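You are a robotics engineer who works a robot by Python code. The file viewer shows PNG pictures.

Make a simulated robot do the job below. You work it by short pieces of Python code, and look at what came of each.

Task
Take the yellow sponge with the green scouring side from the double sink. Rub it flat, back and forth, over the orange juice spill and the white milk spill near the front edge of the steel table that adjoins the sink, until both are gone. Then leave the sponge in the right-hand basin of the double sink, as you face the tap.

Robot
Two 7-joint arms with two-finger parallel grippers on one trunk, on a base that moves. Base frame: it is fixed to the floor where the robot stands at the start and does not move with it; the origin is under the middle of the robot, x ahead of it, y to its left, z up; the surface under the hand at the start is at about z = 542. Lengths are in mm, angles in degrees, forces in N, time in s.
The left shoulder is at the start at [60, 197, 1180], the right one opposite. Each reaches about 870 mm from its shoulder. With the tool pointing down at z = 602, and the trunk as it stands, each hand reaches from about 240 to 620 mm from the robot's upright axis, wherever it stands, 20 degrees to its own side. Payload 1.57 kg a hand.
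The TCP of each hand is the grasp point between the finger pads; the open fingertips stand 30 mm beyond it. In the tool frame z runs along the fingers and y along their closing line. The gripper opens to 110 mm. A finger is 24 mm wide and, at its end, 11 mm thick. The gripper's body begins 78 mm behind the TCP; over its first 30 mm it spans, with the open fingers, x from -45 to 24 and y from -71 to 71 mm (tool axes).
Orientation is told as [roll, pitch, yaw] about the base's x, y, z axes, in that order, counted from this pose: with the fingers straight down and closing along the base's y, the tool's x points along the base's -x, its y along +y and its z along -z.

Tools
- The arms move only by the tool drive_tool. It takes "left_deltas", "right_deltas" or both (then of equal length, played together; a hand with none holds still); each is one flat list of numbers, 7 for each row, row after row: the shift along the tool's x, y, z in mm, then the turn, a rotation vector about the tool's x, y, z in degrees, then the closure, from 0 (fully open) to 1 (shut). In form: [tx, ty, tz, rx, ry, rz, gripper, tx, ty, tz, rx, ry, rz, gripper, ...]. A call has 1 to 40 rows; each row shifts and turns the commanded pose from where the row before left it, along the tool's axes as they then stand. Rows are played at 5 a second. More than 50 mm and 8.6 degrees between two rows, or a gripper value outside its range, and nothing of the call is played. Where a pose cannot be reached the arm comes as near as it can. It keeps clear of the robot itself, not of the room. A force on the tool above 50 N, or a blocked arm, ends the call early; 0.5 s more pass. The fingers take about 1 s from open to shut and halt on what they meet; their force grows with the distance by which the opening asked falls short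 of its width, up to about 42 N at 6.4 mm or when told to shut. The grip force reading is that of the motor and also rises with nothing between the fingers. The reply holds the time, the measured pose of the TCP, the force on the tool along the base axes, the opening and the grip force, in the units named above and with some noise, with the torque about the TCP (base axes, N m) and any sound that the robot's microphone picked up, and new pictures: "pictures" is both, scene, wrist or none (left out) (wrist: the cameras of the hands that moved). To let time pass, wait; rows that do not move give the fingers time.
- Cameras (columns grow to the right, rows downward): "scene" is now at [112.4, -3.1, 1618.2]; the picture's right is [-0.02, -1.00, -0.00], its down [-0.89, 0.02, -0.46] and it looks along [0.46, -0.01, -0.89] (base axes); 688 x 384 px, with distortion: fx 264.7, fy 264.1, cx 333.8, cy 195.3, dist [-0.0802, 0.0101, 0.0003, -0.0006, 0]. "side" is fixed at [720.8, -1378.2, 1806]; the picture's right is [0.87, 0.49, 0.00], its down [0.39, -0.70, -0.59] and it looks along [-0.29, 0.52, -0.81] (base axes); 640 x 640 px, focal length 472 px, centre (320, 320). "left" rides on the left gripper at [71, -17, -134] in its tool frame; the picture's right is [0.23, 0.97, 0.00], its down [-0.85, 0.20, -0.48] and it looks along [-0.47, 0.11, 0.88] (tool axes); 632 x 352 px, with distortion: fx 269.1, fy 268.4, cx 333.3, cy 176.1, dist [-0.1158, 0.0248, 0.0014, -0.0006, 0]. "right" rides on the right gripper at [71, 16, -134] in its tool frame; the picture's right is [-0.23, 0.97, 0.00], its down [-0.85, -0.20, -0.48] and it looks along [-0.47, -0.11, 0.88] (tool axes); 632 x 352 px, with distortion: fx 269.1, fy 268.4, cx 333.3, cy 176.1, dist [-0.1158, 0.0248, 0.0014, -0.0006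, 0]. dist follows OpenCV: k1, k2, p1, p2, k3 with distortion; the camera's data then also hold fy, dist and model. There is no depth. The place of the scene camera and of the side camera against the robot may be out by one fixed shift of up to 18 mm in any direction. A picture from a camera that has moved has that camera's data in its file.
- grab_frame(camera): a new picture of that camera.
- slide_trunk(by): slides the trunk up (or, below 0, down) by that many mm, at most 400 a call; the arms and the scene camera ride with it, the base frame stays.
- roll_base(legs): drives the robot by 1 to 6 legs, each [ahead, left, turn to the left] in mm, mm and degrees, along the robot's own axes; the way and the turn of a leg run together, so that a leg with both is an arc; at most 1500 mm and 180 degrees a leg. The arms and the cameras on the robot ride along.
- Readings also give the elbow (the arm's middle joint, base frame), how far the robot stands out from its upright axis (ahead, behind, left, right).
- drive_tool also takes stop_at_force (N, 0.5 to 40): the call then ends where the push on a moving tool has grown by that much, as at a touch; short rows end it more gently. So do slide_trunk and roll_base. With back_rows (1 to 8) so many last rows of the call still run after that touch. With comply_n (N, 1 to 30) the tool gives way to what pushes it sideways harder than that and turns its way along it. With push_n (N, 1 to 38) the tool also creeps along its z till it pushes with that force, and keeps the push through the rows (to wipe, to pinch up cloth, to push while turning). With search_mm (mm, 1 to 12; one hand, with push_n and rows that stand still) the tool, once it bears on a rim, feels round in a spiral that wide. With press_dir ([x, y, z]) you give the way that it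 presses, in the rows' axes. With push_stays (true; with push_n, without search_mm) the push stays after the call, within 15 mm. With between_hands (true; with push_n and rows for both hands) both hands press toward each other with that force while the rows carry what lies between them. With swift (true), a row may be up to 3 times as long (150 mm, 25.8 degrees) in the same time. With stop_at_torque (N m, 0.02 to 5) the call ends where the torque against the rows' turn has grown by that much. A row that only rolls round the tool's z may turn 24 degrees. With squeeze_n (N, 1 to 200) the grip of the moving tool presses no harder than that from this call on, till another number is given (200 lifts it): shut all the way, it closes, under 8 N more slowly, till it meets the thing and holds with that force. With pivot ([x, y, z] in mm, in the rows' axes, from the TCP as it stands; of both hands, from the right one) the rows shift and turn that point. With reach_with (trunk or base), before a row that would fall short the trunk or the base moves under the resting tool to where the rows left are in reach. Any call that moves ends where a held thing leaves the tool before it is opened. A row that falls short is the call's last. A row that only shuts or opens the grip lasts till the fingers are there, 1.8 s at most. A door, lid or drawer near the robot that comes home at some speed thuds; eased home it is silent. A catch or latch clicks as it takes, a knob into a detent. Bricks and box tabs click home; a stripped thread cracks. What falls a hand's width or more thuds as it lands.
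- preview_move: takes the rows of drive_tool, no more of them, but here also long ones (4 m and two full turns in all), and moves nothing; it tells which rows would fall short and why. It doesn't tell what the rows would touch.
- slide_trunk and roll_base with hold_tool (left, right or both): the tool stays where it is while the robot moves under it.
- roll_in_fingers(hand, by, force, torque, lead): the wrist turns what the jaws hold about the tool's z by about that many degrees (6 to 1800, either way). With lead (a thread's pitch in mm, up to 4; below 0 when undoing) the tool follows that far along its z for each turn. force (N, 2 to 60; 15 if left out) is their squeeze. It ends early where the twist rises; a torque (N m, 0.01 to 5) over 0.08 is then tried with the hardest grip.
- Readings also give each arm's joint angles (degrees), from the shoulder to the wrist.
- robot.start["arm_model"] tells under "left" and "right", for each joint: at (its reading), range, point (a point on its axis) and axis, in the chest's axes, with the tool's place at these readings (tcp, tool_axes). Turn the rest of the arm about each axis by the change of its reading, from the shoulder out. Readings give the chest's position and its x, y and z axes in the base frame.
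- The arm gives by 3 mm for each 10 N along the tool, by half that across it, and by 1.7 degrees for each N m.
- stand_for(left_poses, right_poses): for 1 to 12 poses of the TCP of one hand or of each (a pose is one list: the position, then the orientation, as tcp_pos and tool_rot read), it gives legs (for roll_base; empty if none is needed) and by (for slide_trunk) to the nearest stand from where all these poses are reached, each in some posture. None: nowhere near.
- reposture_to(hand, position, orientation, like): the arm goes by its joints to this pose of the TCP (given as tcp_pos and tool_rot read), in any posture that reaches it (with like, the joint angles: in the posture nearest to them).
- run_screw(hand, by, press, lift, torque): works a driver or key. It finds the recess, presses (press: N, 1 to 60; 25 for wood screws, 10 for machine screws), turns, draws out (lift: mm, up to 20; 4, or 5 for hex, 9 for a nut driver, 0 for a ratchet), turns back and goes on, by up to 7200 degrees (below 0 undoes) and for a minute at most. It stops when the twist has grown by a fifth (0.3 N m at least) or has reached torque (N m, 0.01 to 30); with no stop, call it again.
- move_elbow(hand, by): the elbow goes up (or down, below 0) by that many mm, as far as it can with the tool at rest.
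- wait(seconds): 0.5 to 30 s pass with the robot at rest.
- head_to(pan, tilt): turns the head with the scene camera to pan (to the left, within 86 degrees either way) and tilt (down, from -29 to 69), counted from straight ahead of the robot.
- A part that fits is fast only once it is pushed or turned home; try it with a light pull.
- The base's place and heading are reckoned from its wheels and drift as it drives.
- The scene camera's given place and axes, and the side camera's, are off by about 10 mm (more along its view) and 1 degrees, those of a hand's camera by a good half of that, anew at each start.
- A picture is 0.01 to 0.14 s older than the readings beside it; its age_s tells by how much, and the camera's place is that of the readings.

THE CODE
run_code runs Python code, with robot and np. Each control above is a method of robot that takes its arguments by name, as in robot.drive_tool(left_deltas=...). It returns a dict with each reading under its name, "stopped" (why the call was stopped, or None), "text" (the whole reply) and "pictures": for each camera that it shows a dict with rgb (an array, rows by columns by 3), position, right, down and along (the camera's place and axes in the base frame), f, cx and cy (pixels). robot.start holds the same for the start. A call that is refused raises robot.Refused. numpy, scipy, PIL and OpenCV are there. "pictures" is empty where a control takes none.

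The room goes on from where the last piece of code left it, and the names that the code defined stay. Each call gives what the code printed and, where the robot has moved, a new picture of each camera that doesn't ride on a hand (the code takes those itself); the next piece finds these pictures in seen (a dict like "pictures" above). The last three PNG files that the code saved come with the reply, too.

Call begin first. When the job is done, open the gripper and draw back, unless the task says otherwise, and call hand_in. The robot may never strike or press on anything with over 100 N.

Request:
begin()

```text
The code runs in /workdir/runs/start0.
time: 0.0
left_tcp_pos: [555.0, 63.4, 1138.3]
left_tool_rot: [0.1, 0.2, 0.1]
left_contact_force: [-0.4, -0.2, -1.0]
left_ft_torque: [-0.01, -0.01, -0.01]
left_opening: 110.2
left_grip_force: 0.0
left_joint angles: [-13.6, 33.5, 2.4, 69.7, -1.4, 76.8, 15.9]
left_elbow: [254.6, 147.5, 1420.4]
right_tcp_pos: [334.7, -303.5, 1057.9]
right_tool_rot: [-0.1, 0.1, 0.0]
right_contact_force: [0.0, 0.9, -0.8]
right_ft_torque: [0.0, -0.03, 0.01]
right_opening: 110.0
right_grip_force: 0.1
right_joint angles: [18.6, 1.2, -2.6, 132.3, 0.1, 46.4, -21.3]
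right_elbow: [98.3, -211.9, 1491.3]
trunk travel left (down, up): [-675.0, 315.0]
robot x, y, heading: [0.3, -4.4, -0.0]
stands out: [600.0, 290.0, 277.0, 374.0]
chest position: [1.9, -0.5, 1179.1]
chest axes: [[1.0, 0.0, -0.002], [0.0, 1.0, 0.0008], [0.002, -0.0008, 1.0]]
head pan, tilt: [-1.3, 62.3]
at 0 s; pictures: scene, side
```

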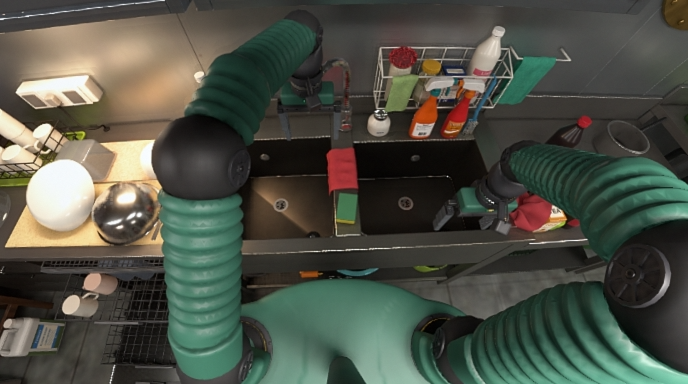

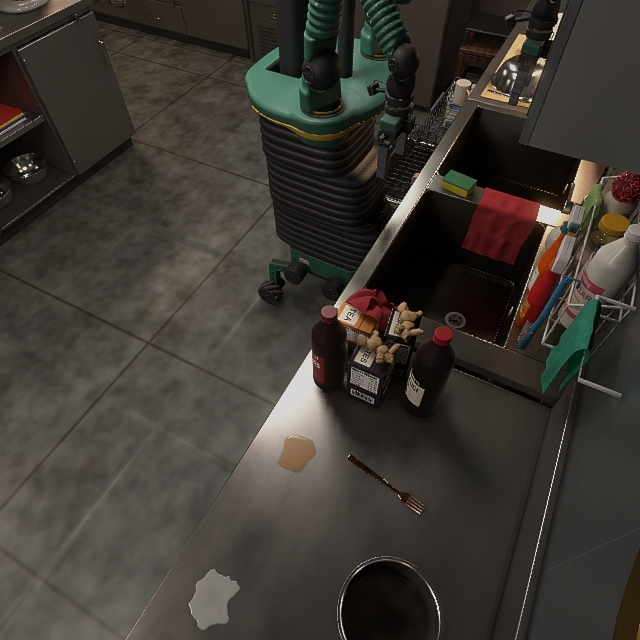

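```python
import numpy as np, cv2, os, time
from PIL import Image
s=robot.start
for k,v in s.items():
    if k not in('pictures','text'): print(k,v)
for k,p in s['pictures'].items():
    print(k,{a:b for a,b in p.items() if a!='rgb'})
def save(p,name,scale=2,crop=None):
    im=p['rgb'] if isinstance(p,dict) else p
    im=np.asarray(im).astype(np.uint8)
    if crop: im=im[crop[1]:crop[3],crop[0]:crop[2]]
    im=cv2.resize(im,None,fx=scale,fy=scale,interpolation=cv2.INTER_CUBIC)
    Image.fromarray(im).save(name)
save(s['pictures']['scene'],'scene.png',2)
save(s['pictures']['side'],'side.png',2)
l=robot.grab_frame(camera='left'); r=robot.grab_frame(camera='right')
print(l.keys())
print(l['pictures'].keys())
save(np.vstack([l['pictures']['left']['rgb'],r['pictures']['right']['rgb']]),'hands.png',2)
```

```text
stopped None
time 0.0
left_tcp_pos [555.0, 63.4, 1138.3]
left_tool_rot [0.1, 0.2, 0.1]
left_contact_force [-0.4, -0.2, -1.0]
left_ft_torque [-0.01, -0.01, -0.01]
left_opening 110.2
left_grip_force 0.0
left_joint angles [-13.6, 33.5, 2.4, 69.7, -1.4, 76.8, 15.9]
left_elbow [254.6, 147.5, 1420.4]
right_tcp_pos [334.7, -303.5, 1057.9]
right_tool_rot [-0.1, 0.1, 0.0]
right_contact_force [0.0, 0.9, -0.8]
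right_ft_torque [0.0, -0.03, 0.01]
right_opening 110.0
right_grip_force 0.1
right_joint angles [18.6, 1.2, -2.6, 132.3, 0.1, 46.4, -21.3]
right_elbow [98.3, -211.9, 1491.3]
trunk travel left (down, up) [-675.0, 315.0]
robot x, y, heading [0.3, -4.4, -0.0]
stands out [600.0, 290.0, 277.0, 374.0]
chest position [1.9, -0.5, 1179.1]
chest axes [[1.0, 0.0, -0.002], [0.0, 1.0, 0.0008], [0.002, -0.0008, 1.0]]
head pan, tilt [-1.3, 62.3]
arm_model {'left': {'at': [-13.6, 33.48, 2.43, 69.71, -1.39, 76.78, 15.94], 'range': [[-129.0, 129.0], [-18.0, 155.0], [-147.0, 147.0], [2.0, 147.0], [-164.0, 164.0], [-115.0, 115.0], [-172.0, 172.0]], 'point': [[57.9, 198.0, -99.1], [57.7, 198.1, 0.9], [107.5, 186.1, 78.8], [252.1, 149.6, 240.9], [352.8, 121.7, 253.1], [549.9, 65.4, 205.6], [550.1, 65.4, 135.6]], 'axis': [[-0.002, 0.0008, 1.0], [0.2352, 0.972, -0.0003], [-0.5346, 0.1291, -0.8352], [0.2693, 0.9628, -0.0235], [-0.9367, 0.2675, 0.2258], [0.2747, 0.9615, 0.0001], [-0.0029, 0.0007, 1.0]], 'slides': [False, False, False, False, False, False, False], 'tcp': [550.6, 65.2, -37.4], 'tool_axes': [[-1.0, 0.0, -0.0029], [0.0, 1.0, -0.0007], [0.0029, -0.0007, -1.0]]}, 'right': {'at': [18.59, 1.23, -2.61, 132.35, 0.12, 46.37, -21.27], 'range': [[-129.0, 129.0], [-18.0, 155.0], [-147.0, 147.0], [2.0, 147.0], [-164.0, 164.0], [-115.0, 115.0], [-172.0, 172.0]], 'point': [[57.9, -196.4, -98.8], [57.7, -196.3, 1.2], [59.4, -196.9, 94.4], [96.4, -211.0, 311.1], [186.2, -245.9, 268.8], [328.5, -301.2, 124.1], [328.8, -301.2, 54.1]], 'axis': [[0.002, -0.0008, -1.0], [0.3187, 0.9478, -0.0001], [0.0184, -0.0061, 0.9998], [0.3615, 0.9324, -0.001], [0.6766, -0.263, -0.6878], [0.3628, 0.9319, 0.0005], [0.003, -0.0007, -1.0]], 'slides': [False, False, False, False, False, False, False], 'tcp': [329.3, -301.3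, -118.9], 'tool_axes': [[-1.0, 0.0001, -0.003], [0.0001, 1.0, -0.0007], [0.003, -0.0007, -1.0]]}}
scene {'position': array([ 112.4,   -3.1, 1618.2]), 'right': array([-2.350e-02, -9.997e-01, -7.000e-04]), 'down': array([-0.8864,  0.0212, -0.4624]), 'along': array([ 0.4623, -0.0102, -0.8867]), 'f': 264.7, 'cx': 333.8, 'cy': 195.3, 'fy': 264.1, 'dist': array([-0.0802,  0.0101,  0.0003, -0.0006,  0.    ]), 'model': 'radial', 'age_s': 0.026}
right {'position': array([ 262.8, -288.5, 1191.3]), 'right': array([0.2278, 0.9737, 0.0018]), 'down': array([ 0.8555, -0.2011,  0.4772]), 'along': array([ 0.465 , -0.1071, -0.8788]), 'f': 269.1, 'cx': 333.3, 'cy': 176.1, 'fy': 268.4, 'dist': array([-0.1158,  0.0248,  0.0014, -0.0006,  0.    ]), 'model': 'radial', 'age_s': 0.035}
left {'position': array([ 485. ,   48.5, 1271.8]), 'right': array([-2.275e-01,  9.738e-01, -3.000e-04]), 'down': array([0.8557, 0.2   , 0.4772]), 'along': array([ 0.4648,  0.1083, -0.8788]), 'f': 269.1, 'cx': 333.3, 'cy': 176.1, 'fy': 268.4, 'dist': array([-0.1158,  0.0248,  0.0014, -0.0006,  0.    ]), 'model': 'radial', 'age_s': 0.034}
side {'position': array([  720.8, -1378.2,  1806. ]), 'right': array([0.8729, 0.4879, 0.    ]), 'down': array([ 0.3935, -0.704 , -0.5912]), 'along': array([-0.2884,  0.516 , -0.8066]), 'f': 471.6, 'cx': 320.0, 'cy': 320.0, 'age_s': 0.087}
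dict_keys(['stopped', 'text', 'taken', 'pictures'])
dict_keys(['left'])
at 0 s; pictures: scene.png, side.png, hands.png
```

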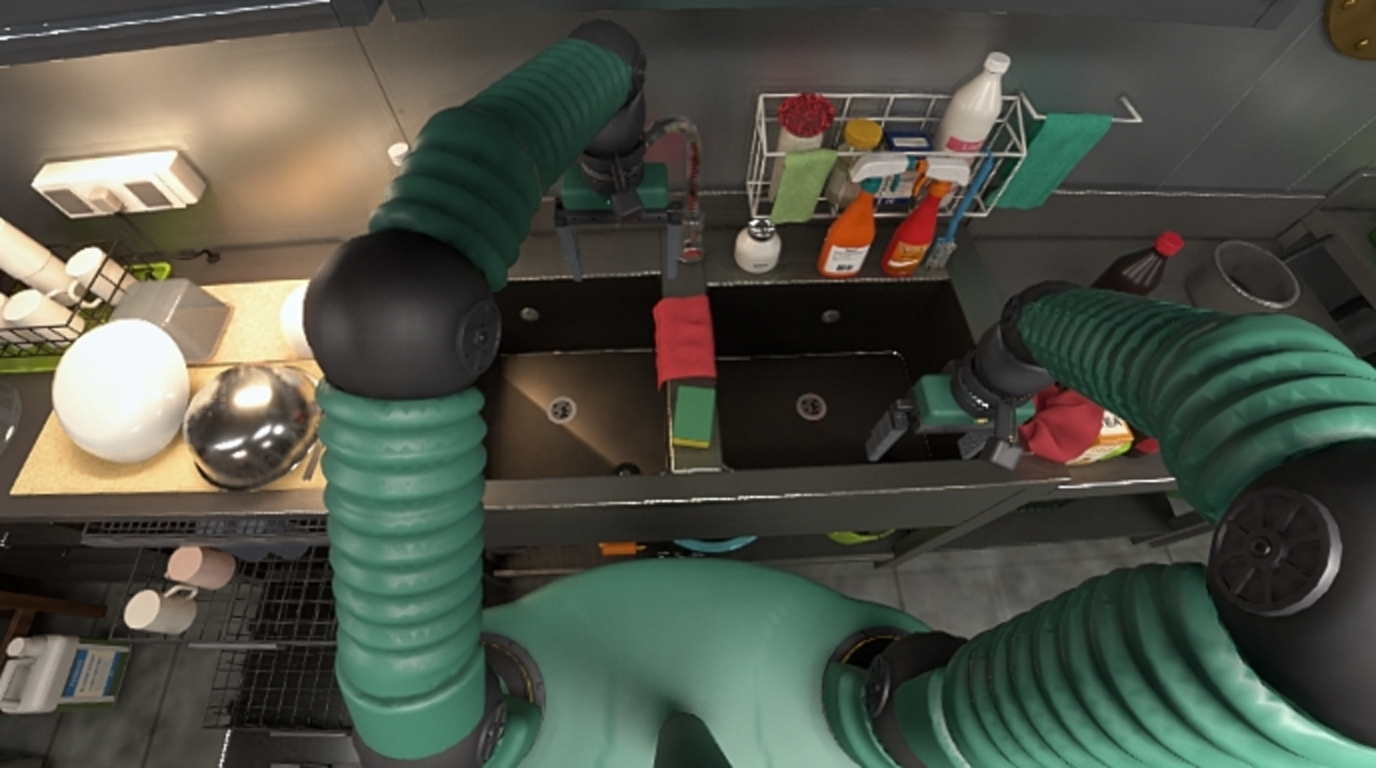

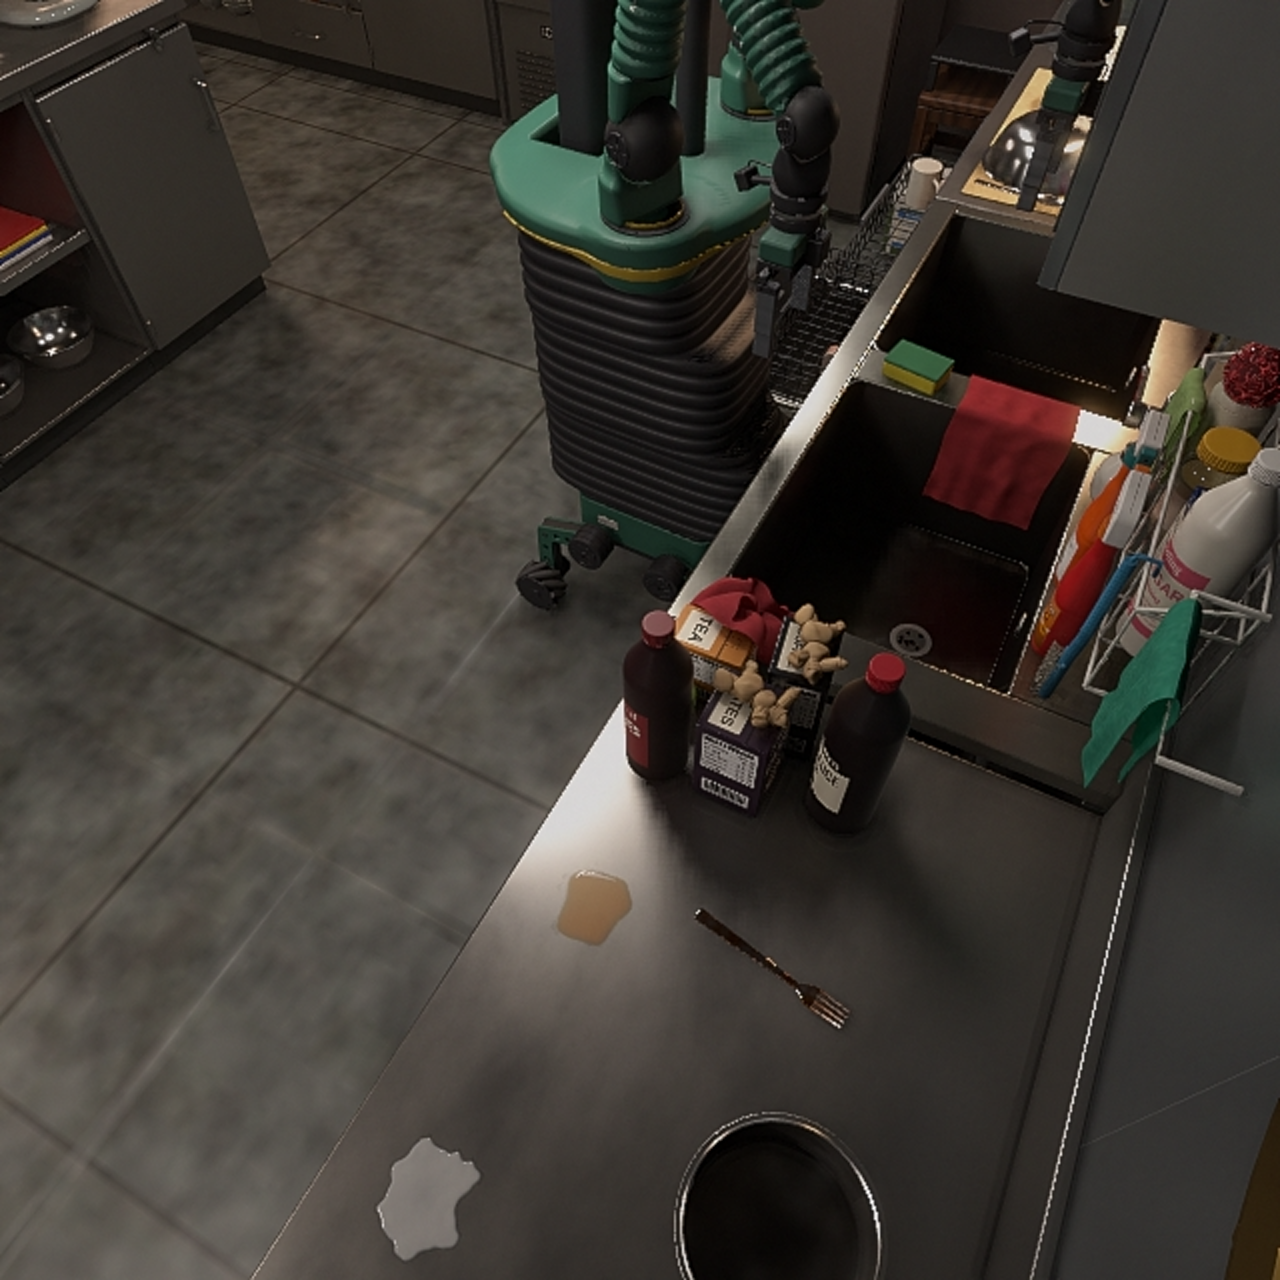

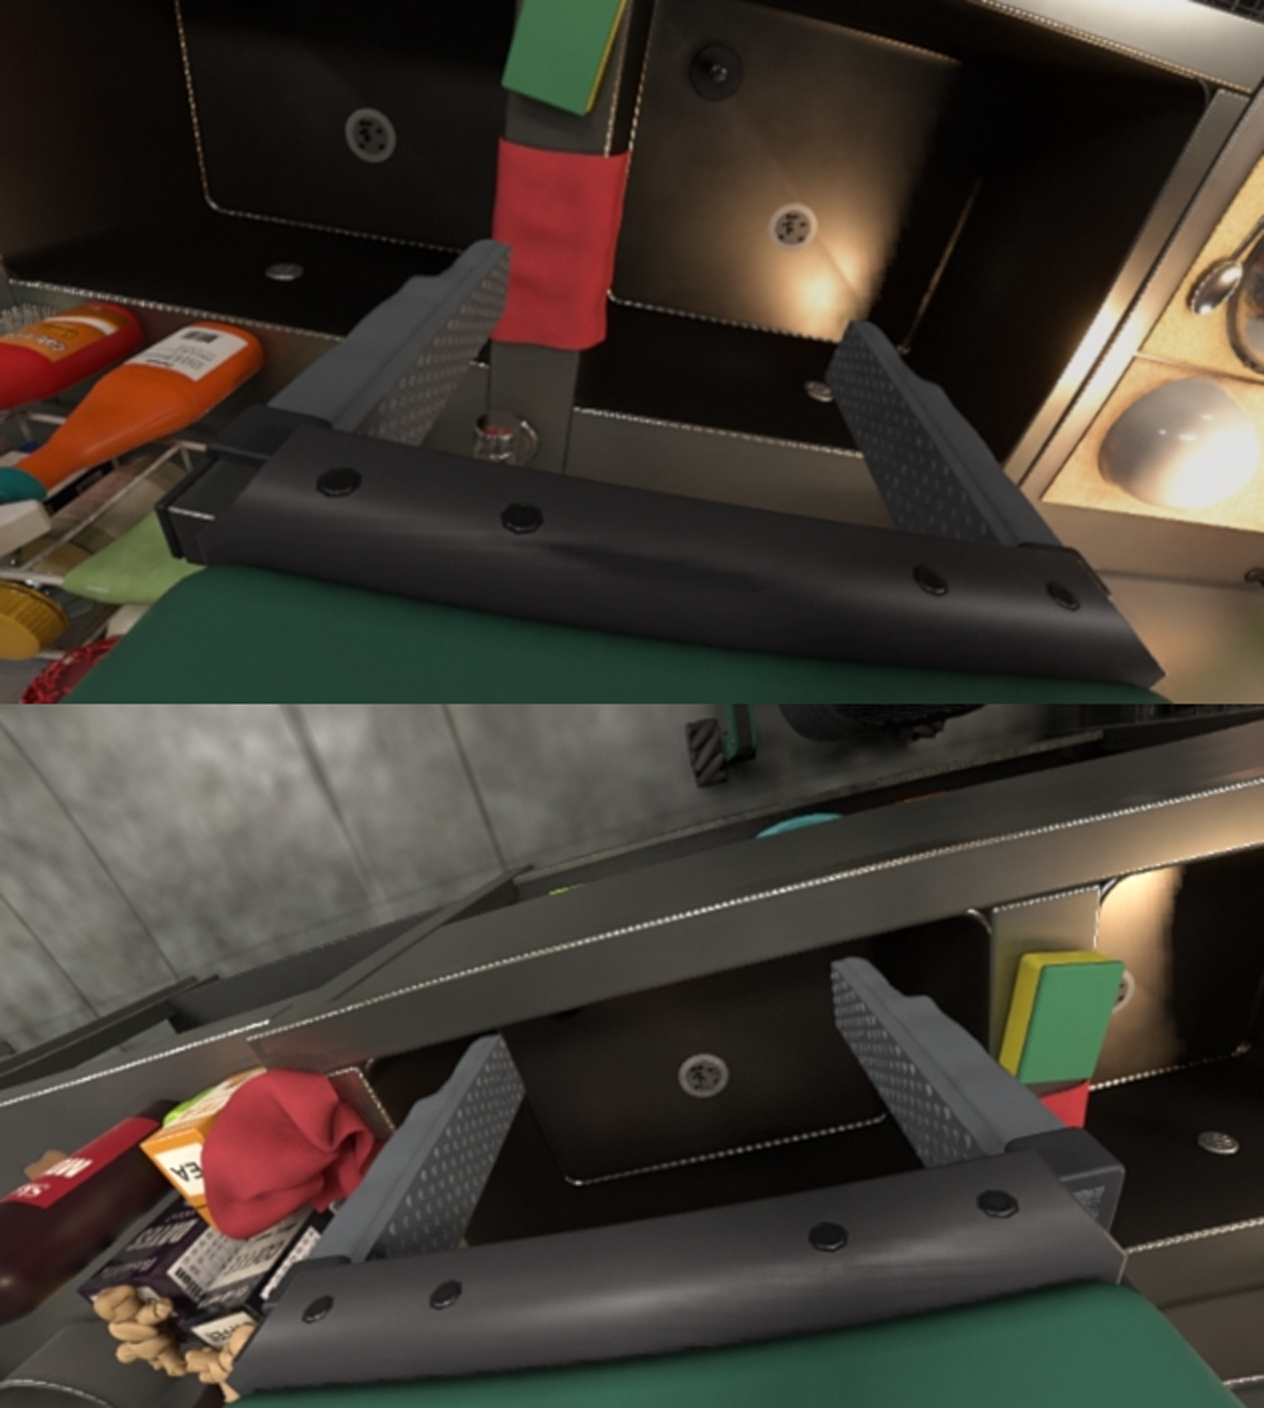

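```python
from scipy.spatial.transform import Rotation as Rot
def KD(p):
    K=np.array([[p['f'],0,p['cx']],[0,p.get('fy',p['f']),p['cy']],[0,0,1.]])
    d=np.array(p.get('dist',np.zeros(5)),float)
    return K,d
def camR(p):
    R=np.array([p['right'],p['down'],p['along']],float).T
    u,_,vt=np.linalg.svd(R); return u@vt
def ray(p,u,v):
    K,d=KD(p)
    xy=cv2.undistortPointsIter(np.array([[[u,v]]],float),K,d,None,None,(3,50,1e-9))[0,0]
    r=camR(p)@np.array([xy[0],xy[1],1.]); return np.array(p['position'],float),r/np.linalg.norm(r)
def onz(p,u,v,z):
    o,r=ray(p,u,v); return o+r*(z-o[2])/r[2]
def proj(p,P):
    K,d=KD(p); P=np.atleast_2d(np.array(P,float))
    c=(P-np.array(p['position']))@camR(p)
    return cv2.projectPoints(c,np.zeros(3),np.zeros(3),K,d)[0][:,0]
def tri(obs):
    A=np.zeros((3,3));b=np.zeros(3);rs=[]
    for p,u,v in obs:
        o,r=ray(p,u,v);M=np.eye(3)-np.outer(r,r);A+=M;b+=M@o;rs.append((o,M))
    X=np.linalg.solve(A,b); return X,[round(float(np.linalg.norm(M@(X-o))),1) for o,M in rs]
def zoom(p,c,half=40,scale=8):
    im=np.asarray(p['rgb']).astype(np.uint8)
    x0=int(c[0]-half);y0=int(c[1]-half)
    pad=cv2.copyMakeBorder(im,300,300,300,300,cv2.BORDER_CONSTANT)
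    z=cv2.resize(pad[y0+300:y0+300+2*half,x0+300:x0+300+2*half],None,fx=scale,fy=scale,interpolation=cv2.INTER_CUBIC)
    step=10 if half<=60 else 20
    for x in range(-(-x0//step)*step,x0+2*half,step):
        X=int((x-x0+.5)*scale); cv2.line(z,(X,0),(X,8),(0,255,255),1); cv2.putText(z,str(x),(X-12,20),0,.38,(0,255,255),1)
    for y in range(-(-y0//step)*step,y0+2*half,step):
        Y=int((y-y0+.5)*scale); cv2.line(z,(0,Y),(8,Y),(0,255,255),1); cv2.putText(z,str(y),(10,Y+4),0,.38,(0,255,255),1)
    return z
P0=s['pictures']
np.set_printoptions(precision=1,suppress=True)
Image.fromarray(np.vstack([np.hstack([zoom(P0['scene'],(347,207)),zoom(P0['side'],(460,183))]),np.hstack([zoom(P0['right'],(533,158)),zoom(P0['left'],(283,40))])])).save('z.png')
```

```text
at 0 s; pictures: z.png
```

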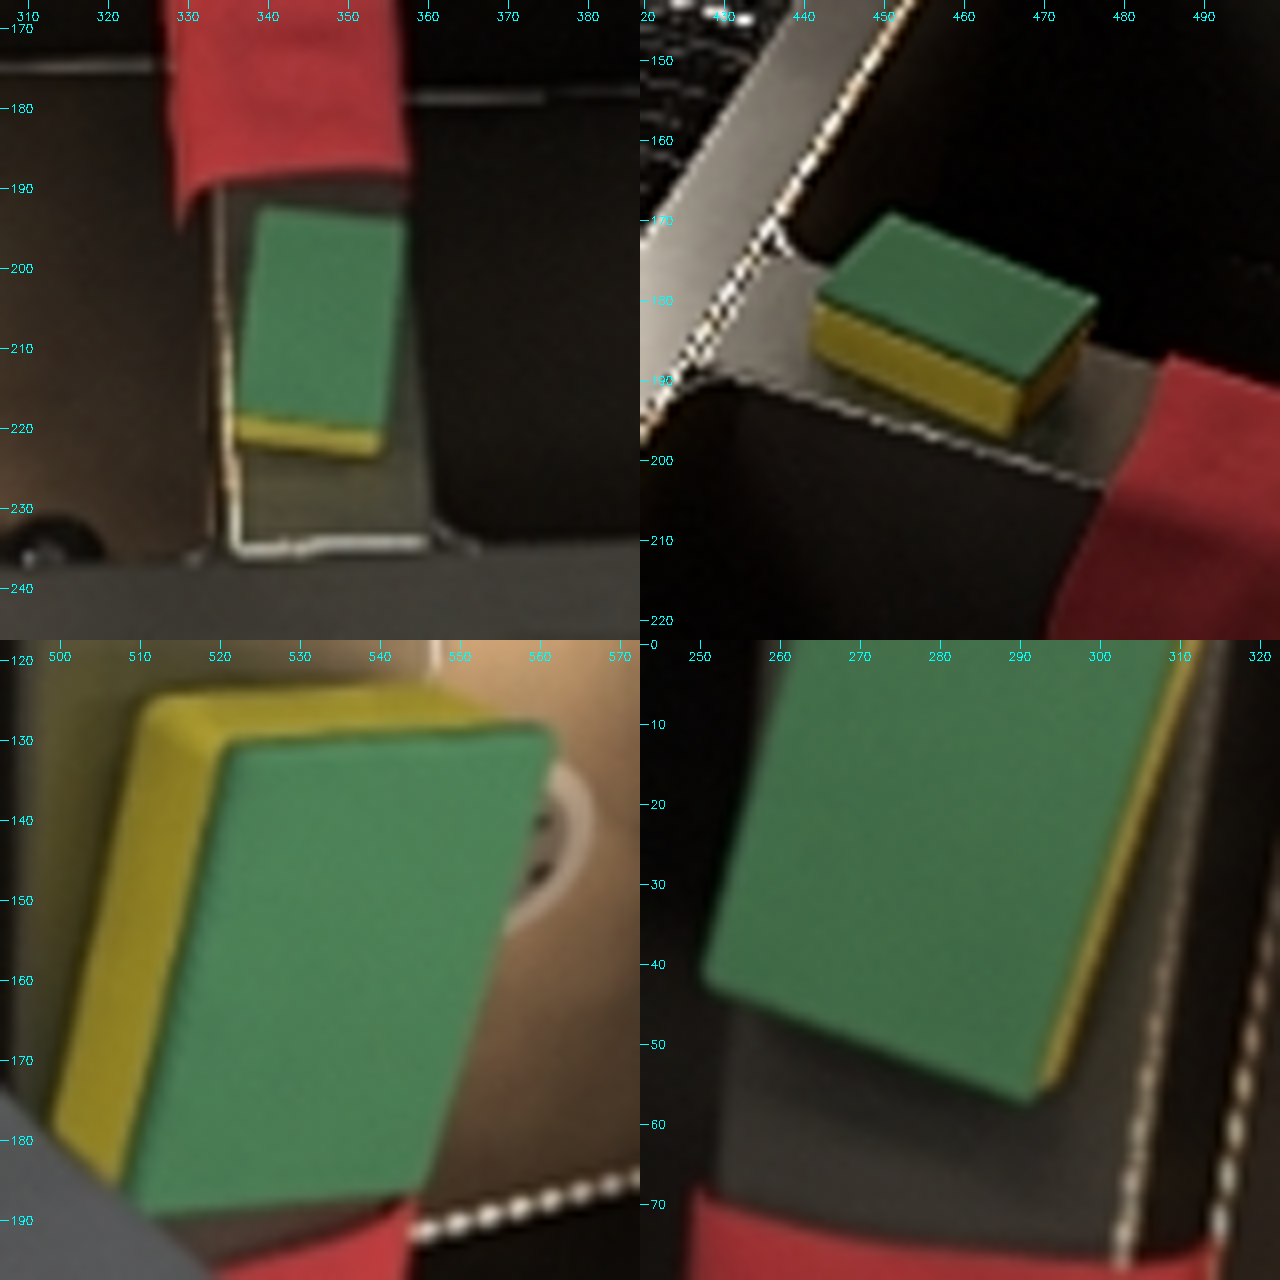

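```python
sc,sd,rc,lc=P0['scene'],P0['side'],P0['right'],P0['left']
C={'nearR':[(sc,354.3,219.7),(sd,441.7,179),(rc,520.8,130.5)],
'nearL':[(sc,336,218.2),(sd,451,168.7),(rc,562,128.3)],
'farR':[(sc,357.2,193.7),(sd,467.3,190),(rc,509.5,189.5),(lc,250,42)],
'farL':[(sc,338.8,192),(sd,477,179.5),(rc,545.3,186.7),(lc,291.5,57)]}
for k,o in C.items():
    print(k,tri(o), tri([x for x in o if x[0] is rc or x[0] is lc or x[0] is sc]), tri(o[:2]))
print('hand only',tri(C['farR'][2:]),tri(C['farL'][2:]))
print('drain R',tri([(sc,405.5,203),(sd,455,320),(rc,351.5,186),(lc,185,67)]),tri([(rc,351.5,186),(lc,185,67)]))
for z in (860,880,900,920):
    print(z,onz(sd,297,453,z),onz(sd,214,599,z),onz(sd,349,457,z),onz(sd,330,385,z), onz(sd,126,640,z),onz(sd,309,355,z))
```

```text
nearR (array([435.1, -66.3, 842.1]), [10.5, 9.0, 11.7]) (array([419.1, -72.4, 871.2]), [2.4, 2.4]) (array([437.3, -72.5, 837.1]), [6.9, 6.9])
nearL (array([441.8,  -8. , 847.6]), [12.3, 11.2, 12.7]) (array([424.5, -16.9, 876. ]), [3.3, 3.3]) (array([444.5, -13.5, 840.7]), [9.1, 9.1])
farR (array([526.1, -76.7, 842.3]), [14.0, 9.7, 13.1, 9.1]) (array([517.6, -76.2, 858. ]), [12.8, 5.0, 10.5]) (array([529.4, -87.9, 838.8]), [6.3, 6.3])
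farL (array([535. , -14.5, 843.5]), [15.7, 10.4, 11.6, 11.1]) (array([525.9, -15.8, 858.4]), [13.6, 5.0, 12.1]) (array([538.5, -25.8, 840.3]), [8.2, 8.2])
hand only (array([521.9, -68.5, 855.3]), [3.7, 3.7]) (array([530.9,  -7. , 854.6]), [4.8, 4.8])
drain R (array([ 649.9, -334.5,  520.8]), [18.3, 9.6, 13.1, 7.6]) (array([ 642.7, -321.8,  543.8]), [5.4, 5.4])
860 [  507.  -1092.7   860. ] [  514.8 -1386.5   860. ] [  604.3 -1048.    860. ] [ 491.  -920.8  860. ] [  422.8 -1505.4   860. ] [ 409.8 -875.   860. ]
880 [  511.5 -1098.8   880. ] [  519.1 -1386.3   880. ] [  606.8 -1054.9   880. ] [ 495.9 -930.5  880. ] [  429.1 -1502.7   880. ] [ 416.4 -885.6  880. ]
900 [  516.  -1104.8   900. ] [  523.5 -1386.2   900. ] [  609.3 -1061.9   900. ] [ 500.8 -940.2  900. ] [  435.4 -1500.    900. ] [ 423.  -896.2  900. ]
920 [  520.5 -1110.9   920. ] [  527.8 -1386.    920. ] [  611.7 -1068.9   920. ] [ 505.6 -949.8  920. ] [  441.7 -1497.3   920. ] [ 429.5 -906.9  920. ]
at 0 s; pictures: none, as the robot has not moved
```

```python
R0=np.diag([-1.,1,-1])
def Rof(rpy): return Rot.from_euler('xyz',rpy,degrees=True).as_matrix()@R0
last=dict(s)
def upd(r):
    global last
    last={**last,**{k:v for k,v in r.items() if k!='pictures'}}; return r
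def pose(h): return np.array(last[h+'_tcp_pos'],float),Rof(last[h+'_tool_rot'])
GR={'left':0.,'right':0.}
def rows_to(h,wps,step=30,astep=6,start=None):
    p,R=pose(h) if start is None else start; rows=[]
    for w in wps:
        P=np.array(w[0],float); Rn=R if w[1] is None else Rof(w[1]); g=w[2] if len(w)>2 and w[2] is not None else GR[h]
        rv=Rot.from_matrix(R.T@Rn).as_rotvec()
        n=max(1,int(np.ceil(max(np.linalg.norm(P-p)/step,np.degrees(np.linalg.norm(rv))/astep))))
        dp=(P-p)/n; dR=Rot.from_rotvec(rv/n).as_matrix()
        for i in range(n):
            rows+= list(R.T@dp)+list(np.degrees(rv/n))+[g]; R=R@dR
        p=P
    return [float(x) for x in rows]
def show(r,h='right'):
    print('t',r.get('time'),'stopped:',r.get('stopped'),'| pos',r.get(h+'_tcp_pos'),'rot',r.get(h+'_tool_rot'),'F',r.get(h+'_contact_force'),'T',r.get(h+'_ft_torque'),'open',r.get(h+'_opening'),'gf',r.get(h+'_grip_force'),'elbow',r.get(h+'_elbow'),'chest',r.get('chest position'))
def move(h,wps,step=30,astep=6,pictures='wrist',**kw):
    rows=rows_to(h,wps,step,astep)
    r=upd(robot.drive_tool(**{h+'_deltas':rows},pictures=pictures,**kw)); show(r,h); return r
def prev(h,wps,step=30,astep=6):
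    r=robot.preview_move(**{h+'_deltas':rows_to(h,wps,step,astep)}); print(r['text']); return r
prev('left',[((450,110,1150),(0,0,0)),((310,270,1150),(0,0,0))])
prev('right',[((370,-200,1060),(0,0,0)),((470,-40,1000),(0,0,-8))])
```

```text
every row is in reach
every row is in reach
at 0 s; pictures: scene, side
```

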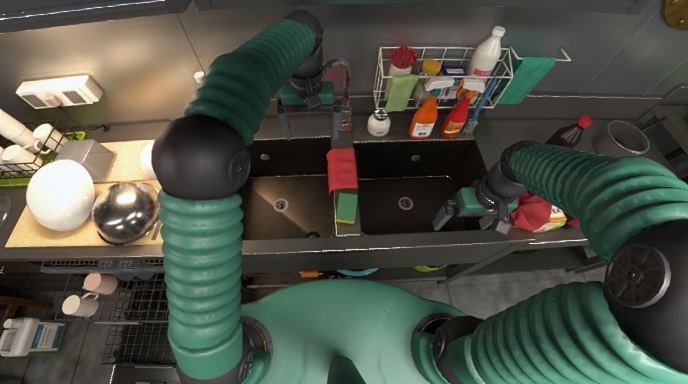

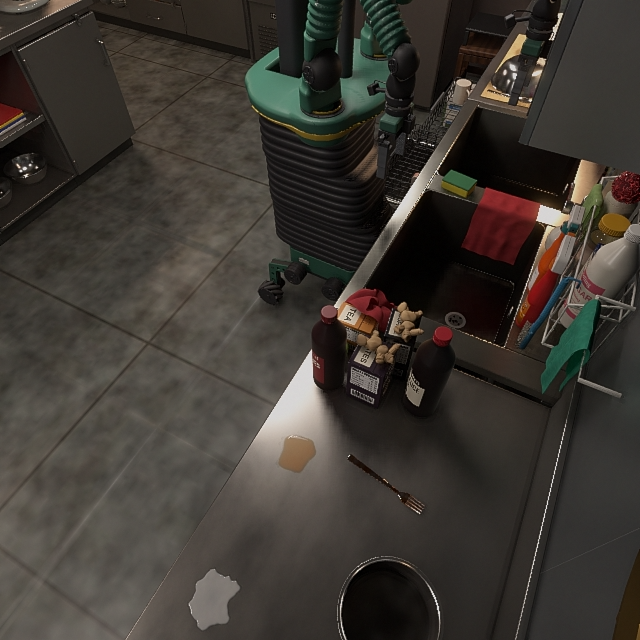

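```python
r=move('left',[((450,110,1150),(0,0,0)),((310,270,1150),(0,0,0))])
r1=move('right',[((370,-200,1060),(0,0,0)),((470,-40,1000),(0,0,-8))])
A1=robot.grab_frame(camera='right')['pictures']['right']
save(A1,'a1.png',2)
```

```text
t 3.6 stopped: None | pos [309.6, 272.8, 1149.0] rot [0.0, -0.3, 0.0] F [-0.5, -0.6, 0.3] T [-0.01, 0.06, 0.01] open 110.2 gf 0.2 elbow [20.1, 202.9, 1491.3] chest [0.9, 0.0, 1179.0]
t 6.5 stopped: None | pos [469.1, -41.3, 1000.1] rot [0.1, -0.2, -8.1] F [-0.8, 0.4, 0.2] T [0.02, -0.03, -0.04] open 110.0 gf 0.1 elbow [241.7, -150.5, 1430.8] chest [1.5, 0.7, 1179.9]
at 6 s; pictures: scene, side, a1.png
```

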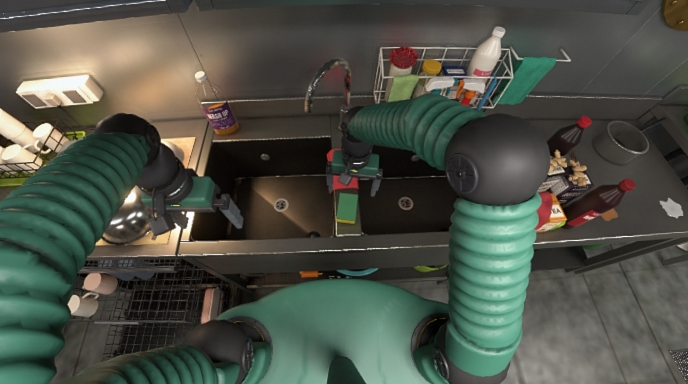

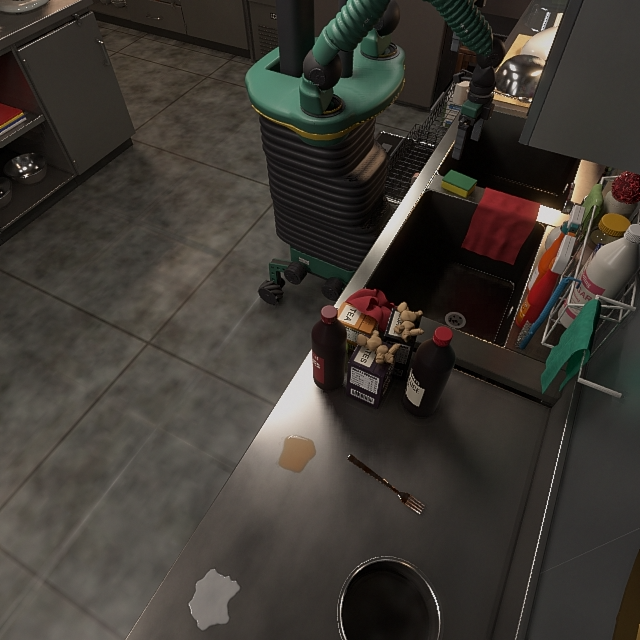

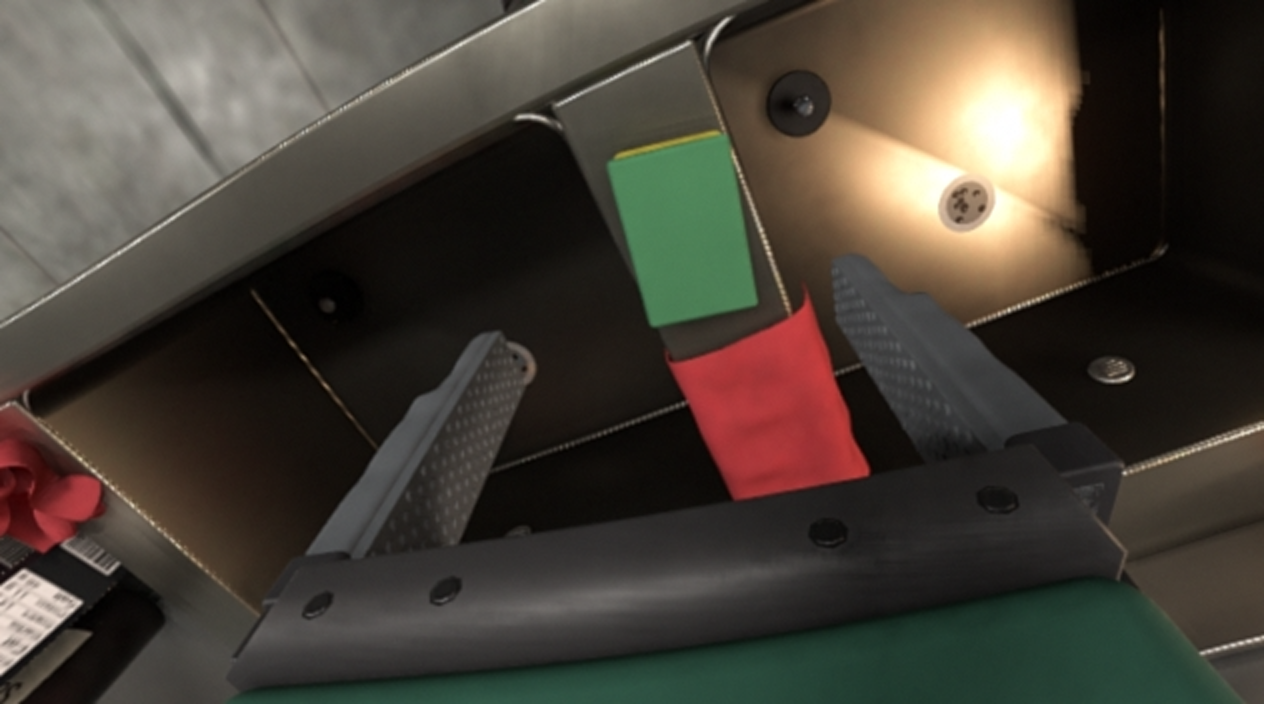

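```python
def snap(c='right'):
    p=robot.grab_frame(camera=c)['pictures'][c]
    if c in('left','right'): p['tcp']=pose(c)
    return p
A1['tcp']=pose('right')
move('right',[((420,-90,960),(0,0,-8))]); A2=snap()
move('right',[((420,10,960),(0,0,-8))]); A3=snap()
move('right',[((472,-40,930),(0,0,-8))]); A4=snap()
save(np.vstack([np.hstack([A1['rgb'],A2['rgb']]),np.hstack([A3['rgb'],A4['rgb']])]),'a.png',1.5)
```

```text
t 8.2 stopped: None | pos [421.8, -88.8, 962.1] rot [-0.3, 0.2, -8.1] F [-0.1, -1.4, -0.6] T [0.0, 0.0, 0.01] open 110.0 gf 0.0 elbow [231.5, -162.4, 1439.4] chest [1.8, 0.5, 1179.9]
t 9.7 stopped: None | pos [420.3, 8.9, 963.0] rot [0.1, -0.2, -7.7] F [0.1, 1.0, 0.2] T [0.03, 0.0, 0.01] open 110.0 gf 0.1 elbow [235.7, -118.2, 1424.2] chest [1.6, 0.9, 1179.9]
t 10.7 stopped: None | pos [469.1, -37.9, 927.8] rot [-0.1, 0.3, -8.0] F [-0.2, 0.3, 0.0] T [0.0, -0.02, 0.01] open 110.0 gf 0.1 elbow [277.6, -135.1, 1399.0] chest [1.9, -0.1, 1178.8]
at 11 s; pictures: scene, side, a.png
```

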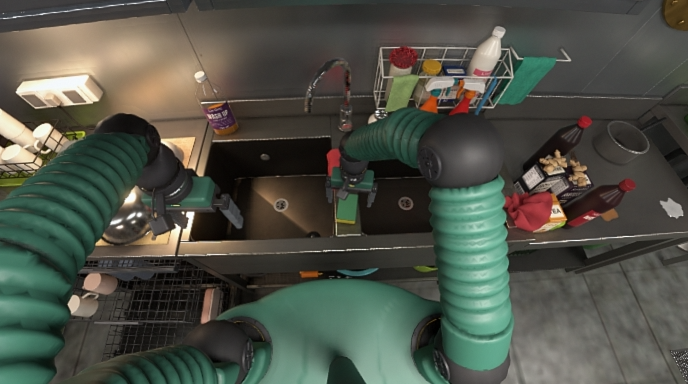

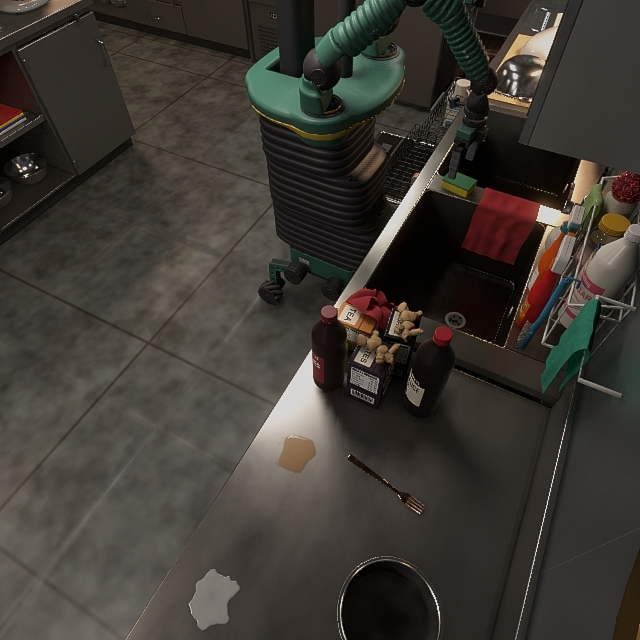

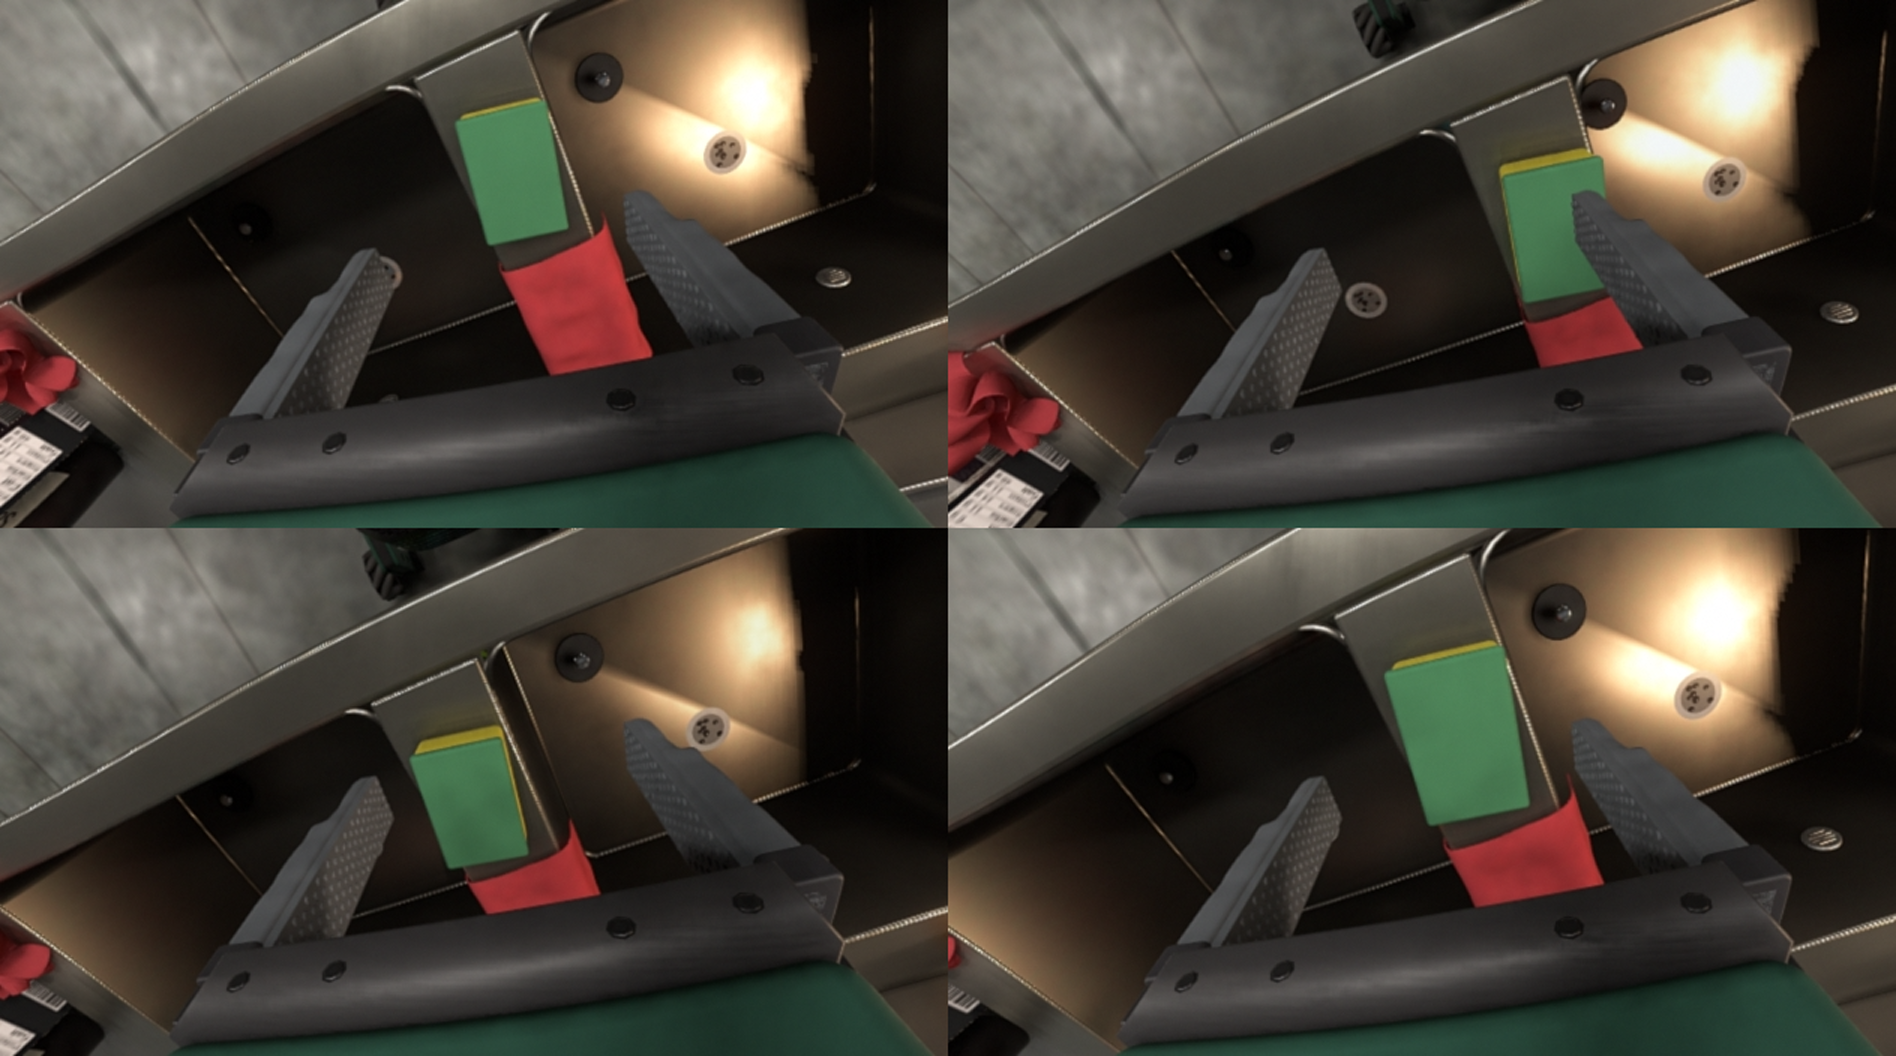

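```python
def q(x,y,i): # from mosaic coordinates
    return ((x+.5)/1.5-.5-632*(i%2),(y+.5)/1.5-.5-352*(i//2))
V=[A1,A2,A3,A4]
obs={'nearR':[(456,122),(1502,176),(411,757),(1385,673)],
'nearL':[(545,103),(1603,156),(501,738),(1503,646)],
'farR':[(488,245),(1525,303),(448,869),(1429,825)],
'farL':[(568,229),None,(526,852),(1529,805)],
'divR':[(415,79),(1452,125),(372,704),(1335,618)],
'divL':[(520,31),(1568,76),(477,659),(1470,555)],
'botNR':[(462,115),(1500,165),(417,742),(1393,663)],
'botNL':[(539,98),(1586,149),(498,726),(1494,641)],
'drainL':[(725,152),(1725,179),(708,729),(1697,695)],
'plugL':[(602,78),(1607,104),(582,661),(1563,613)],
'plugR':[(245,228),(1227,253),(227,799),(1166,777)],
'cloth':[(499,267),(1524,322),(468,882),(1444,845)]}
O={}
for k,o in obs.items():
    O[k]=[(V[i],)+q(*x,i) for i,x in enumerate(o) if x]
    print(k,tri(O[k]))
for k in ('nearR','nearL','farR','farL'):
    print(k,tri(O[k]+[c for c in C[k] if c[0] is rc]))
print('drainR',tri([(A2,)+q(1366,300,1),(rc,351.5,186)]))
print(proj(A4,A4['tcp'][0]+A4['tcp'][1]@np.array([0,55,30])),proj(A4,A4['tcp'][0]+A4['tcp'][1]@np.array([0,-55,30])))
Z=zoom(A4,(333,150),110,5)
for y in(55,-55,66,-66):
  for x in(-12,12,-6,6):
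    u,v=proj(A4,A4['tcp'][0]+A4['tcp'][1]@np.array([x,y,30]))[0]
    cv2.circle(Z,(int((u-223+.5)*5),int((v-40+.5)*5)),3,(255,0,255),-1)
Image.fromarray(Z).save('z.png')
```

```text
nearR (array([432. , -59.4, 849.9]), [0.9, 1.0, 1.2, 0.8])
nearL (array([441. ,   2.3, 852.1]), [1.3, 1.1, 0.5, 0.7])
farR (array([524.2, -72.6, 856.5]), [0.6, 0.5, 0.7, 0.4])
farL (array([534.8, -11.7, 852.7]), [1.3, 1.4, 0.2])
divR (array([395.8, -79.5, 817.8]), [0.8, 0.3, 0.3, 0.9])
divL (array([393.7,   3.1, 815.5]), [1.1, 1.2, 1.2, 0.4])
botNR (array([431.1, -57.7, 827.5]), [2.0, 1.0, 0.9, 0.4])
botNL (array([440.9,   0.1, 826.2]), [0.7, 0.6, 0.7, 0.4])
drainL (array([647. , 257.2, 540.9]), [0.9, 1.9, 1.1, 0.8])
plugL (array([479.4, 100.5, 565.5]), [0.5, 2.8, 2.4, 0.5])
plugR (array([ 480.7, -480.2,  566.9]), [0.5, 0.7, 1.8, 1.6])
cloth (array([564.6, -78.3, 823.8]), [1.8, 1.6, 3.4, 1.4])
nearR (array([431.6, -59. , 851.5]), [0.9, 1.3, 1.1, 0.6, 0.3])
nearL (array([440.3,   2.3, 854. ]), [1.6, 1.0, 0.4, 0.5, 0.8])
farR (array([523.3, -72.2, 858. ]), [0.6, 0.8, 0.5, 0.3, 0.2])
farL (array([532.6, -11.5, 856.7]), [1.3, 1.6, 0.4, 0.7])
drainR (array([ 643.7, -324.6,  548.9]), [0.9, 0.9])
[[415.9 134.3]] [[257.6 168.5]]
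at 11 s; pictures: z.png
```

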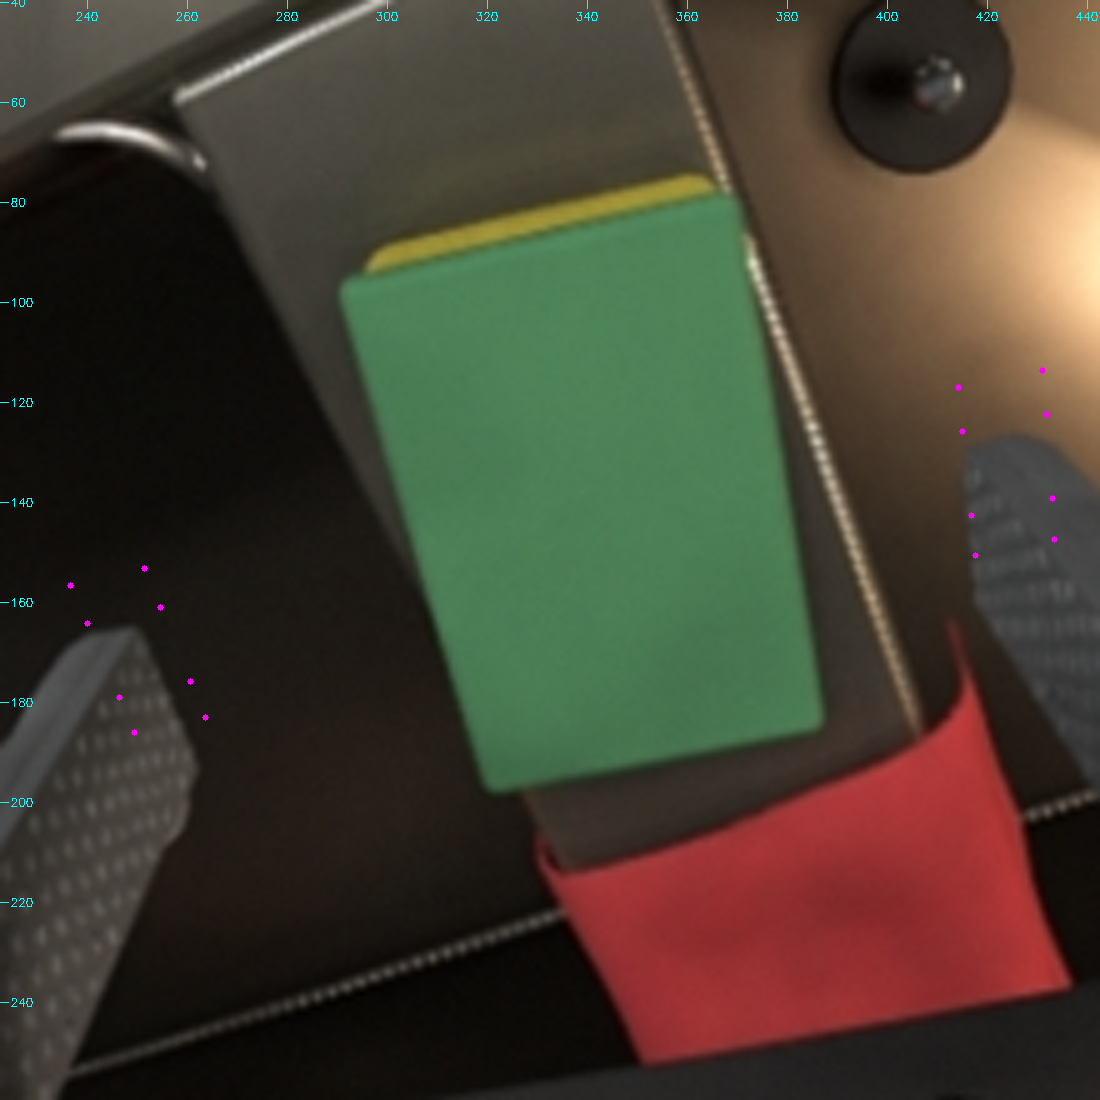

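```python
GR['right']=1.
r=upd(robot.drive_tool(right_deltas=[0,0,0,0,0,0,1.],pictures='none'))
move('right',[((478,-34,897),(0,0,-8.3))],step=10)
r=upd(robot.wait(seconds=0.6)); show(r)
B0=snap()
r=upd(robot.drive_tool(right_deltas=[0,0,0.8,0,0,0,1.]*36,stop_at_force=2.5,pictures='wrist')); show(r); print(r['text'])
B1=snap()
save(np.vstack([B0['rgb'],B1['rgb']]),'a.png',2)
```

```text
t 13.2 stopped: None | pos [480.3, -35.7, 899.0] rot [0.0, -0.1, -8.0] F [0.3, 0.9, -0.1] T [0.03, 0.0, -0.02] open 0.0 gf 28.7 elbow [294.9, -127.0, 1378.2] chest [1.7, 0.3, 1178.8]
t 13.8 stopped: None | pos [480.3, -35.9, 898.6] rot [0.0, -0.1, -8.0] F [0.2, 1.3, 0.3] T [-0.03, 0.03, -0.01] open 0.0 gf 29.0 elbow [294.9, -127.0, 1378.2] chest [1.7, 0.2, 1178.8]
t 18.2 stopped: stopped in row 20 (right hand): the force on the tool changed by as much as was asked; the commanded pose now lies on the row's line, as far along as the tool got | pos [481.5, -35.8, 884.0] rot [0.0, -0.1, -8.0] F [-0.8, 0.1, 1.9] T [0.01, -0.01, 0.0] open 0.0 gf 28.8 elbow [295.9, -123.3, 1366.5] chest [1.5, 0.3, 1178.8]
time: 18.2
left_tcp_pos: [309.4, 272.4, 1149.3]
left_tool_rot: [0.0, -0.3, 0.0]
left_contact_force: [-0.3, 0.1, 0.4]
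left_ft_torque: [0.01, 0.01, -0.05]
left_opening: 110.2
left_grip_force: 0.0
left_joint angles: [2.8, -14.1, -12.1, 128.2, -3.0, 65.2, -13.4]
left_elbow: [21.0, 205.8, 1489.9]
right_tcp_pos: [481.5, -35.8, 884.0]
right_tool_rot: [0.0, -0.1, -8.0]
right_contact_force: [-0.8, 0.1, 1.9]
right_ft_torque: [0.01, -0.01, 0.0]
right_opening: 0.0
right_grip_force: 28.8
right_joint angles: [-15.9, 46.7, 6.7, 100.7, -9.0, 33.0, 36.1]
right_elbow: [295.9, -123.3, 1366.5]
right joints allow a turn about the tool's z of: [70.0, -250.0]
trunk travel left (down, up): [-675.0, 315.0]
robot x, y, heading: [0.3, -4.4, -0.0]
stands out: [535.0, 290.0, 344.0, 279.0]
chest position: [1.5, 0.3, 1178.8]
chest axes: [[1.0, 0.0, -0.0015], [0.0, 1.0, -0.0008], [0.0015, 0.0008, 1.0]]
head pan, tilt: [-1.3, 62.3]
stopped in row 20 (right hand): the force on the tool changed by as much as was asked; the commanded pose now lies on the row's line, as far along as the tool got
at 18 s; pictures: scene, side, a.png
```

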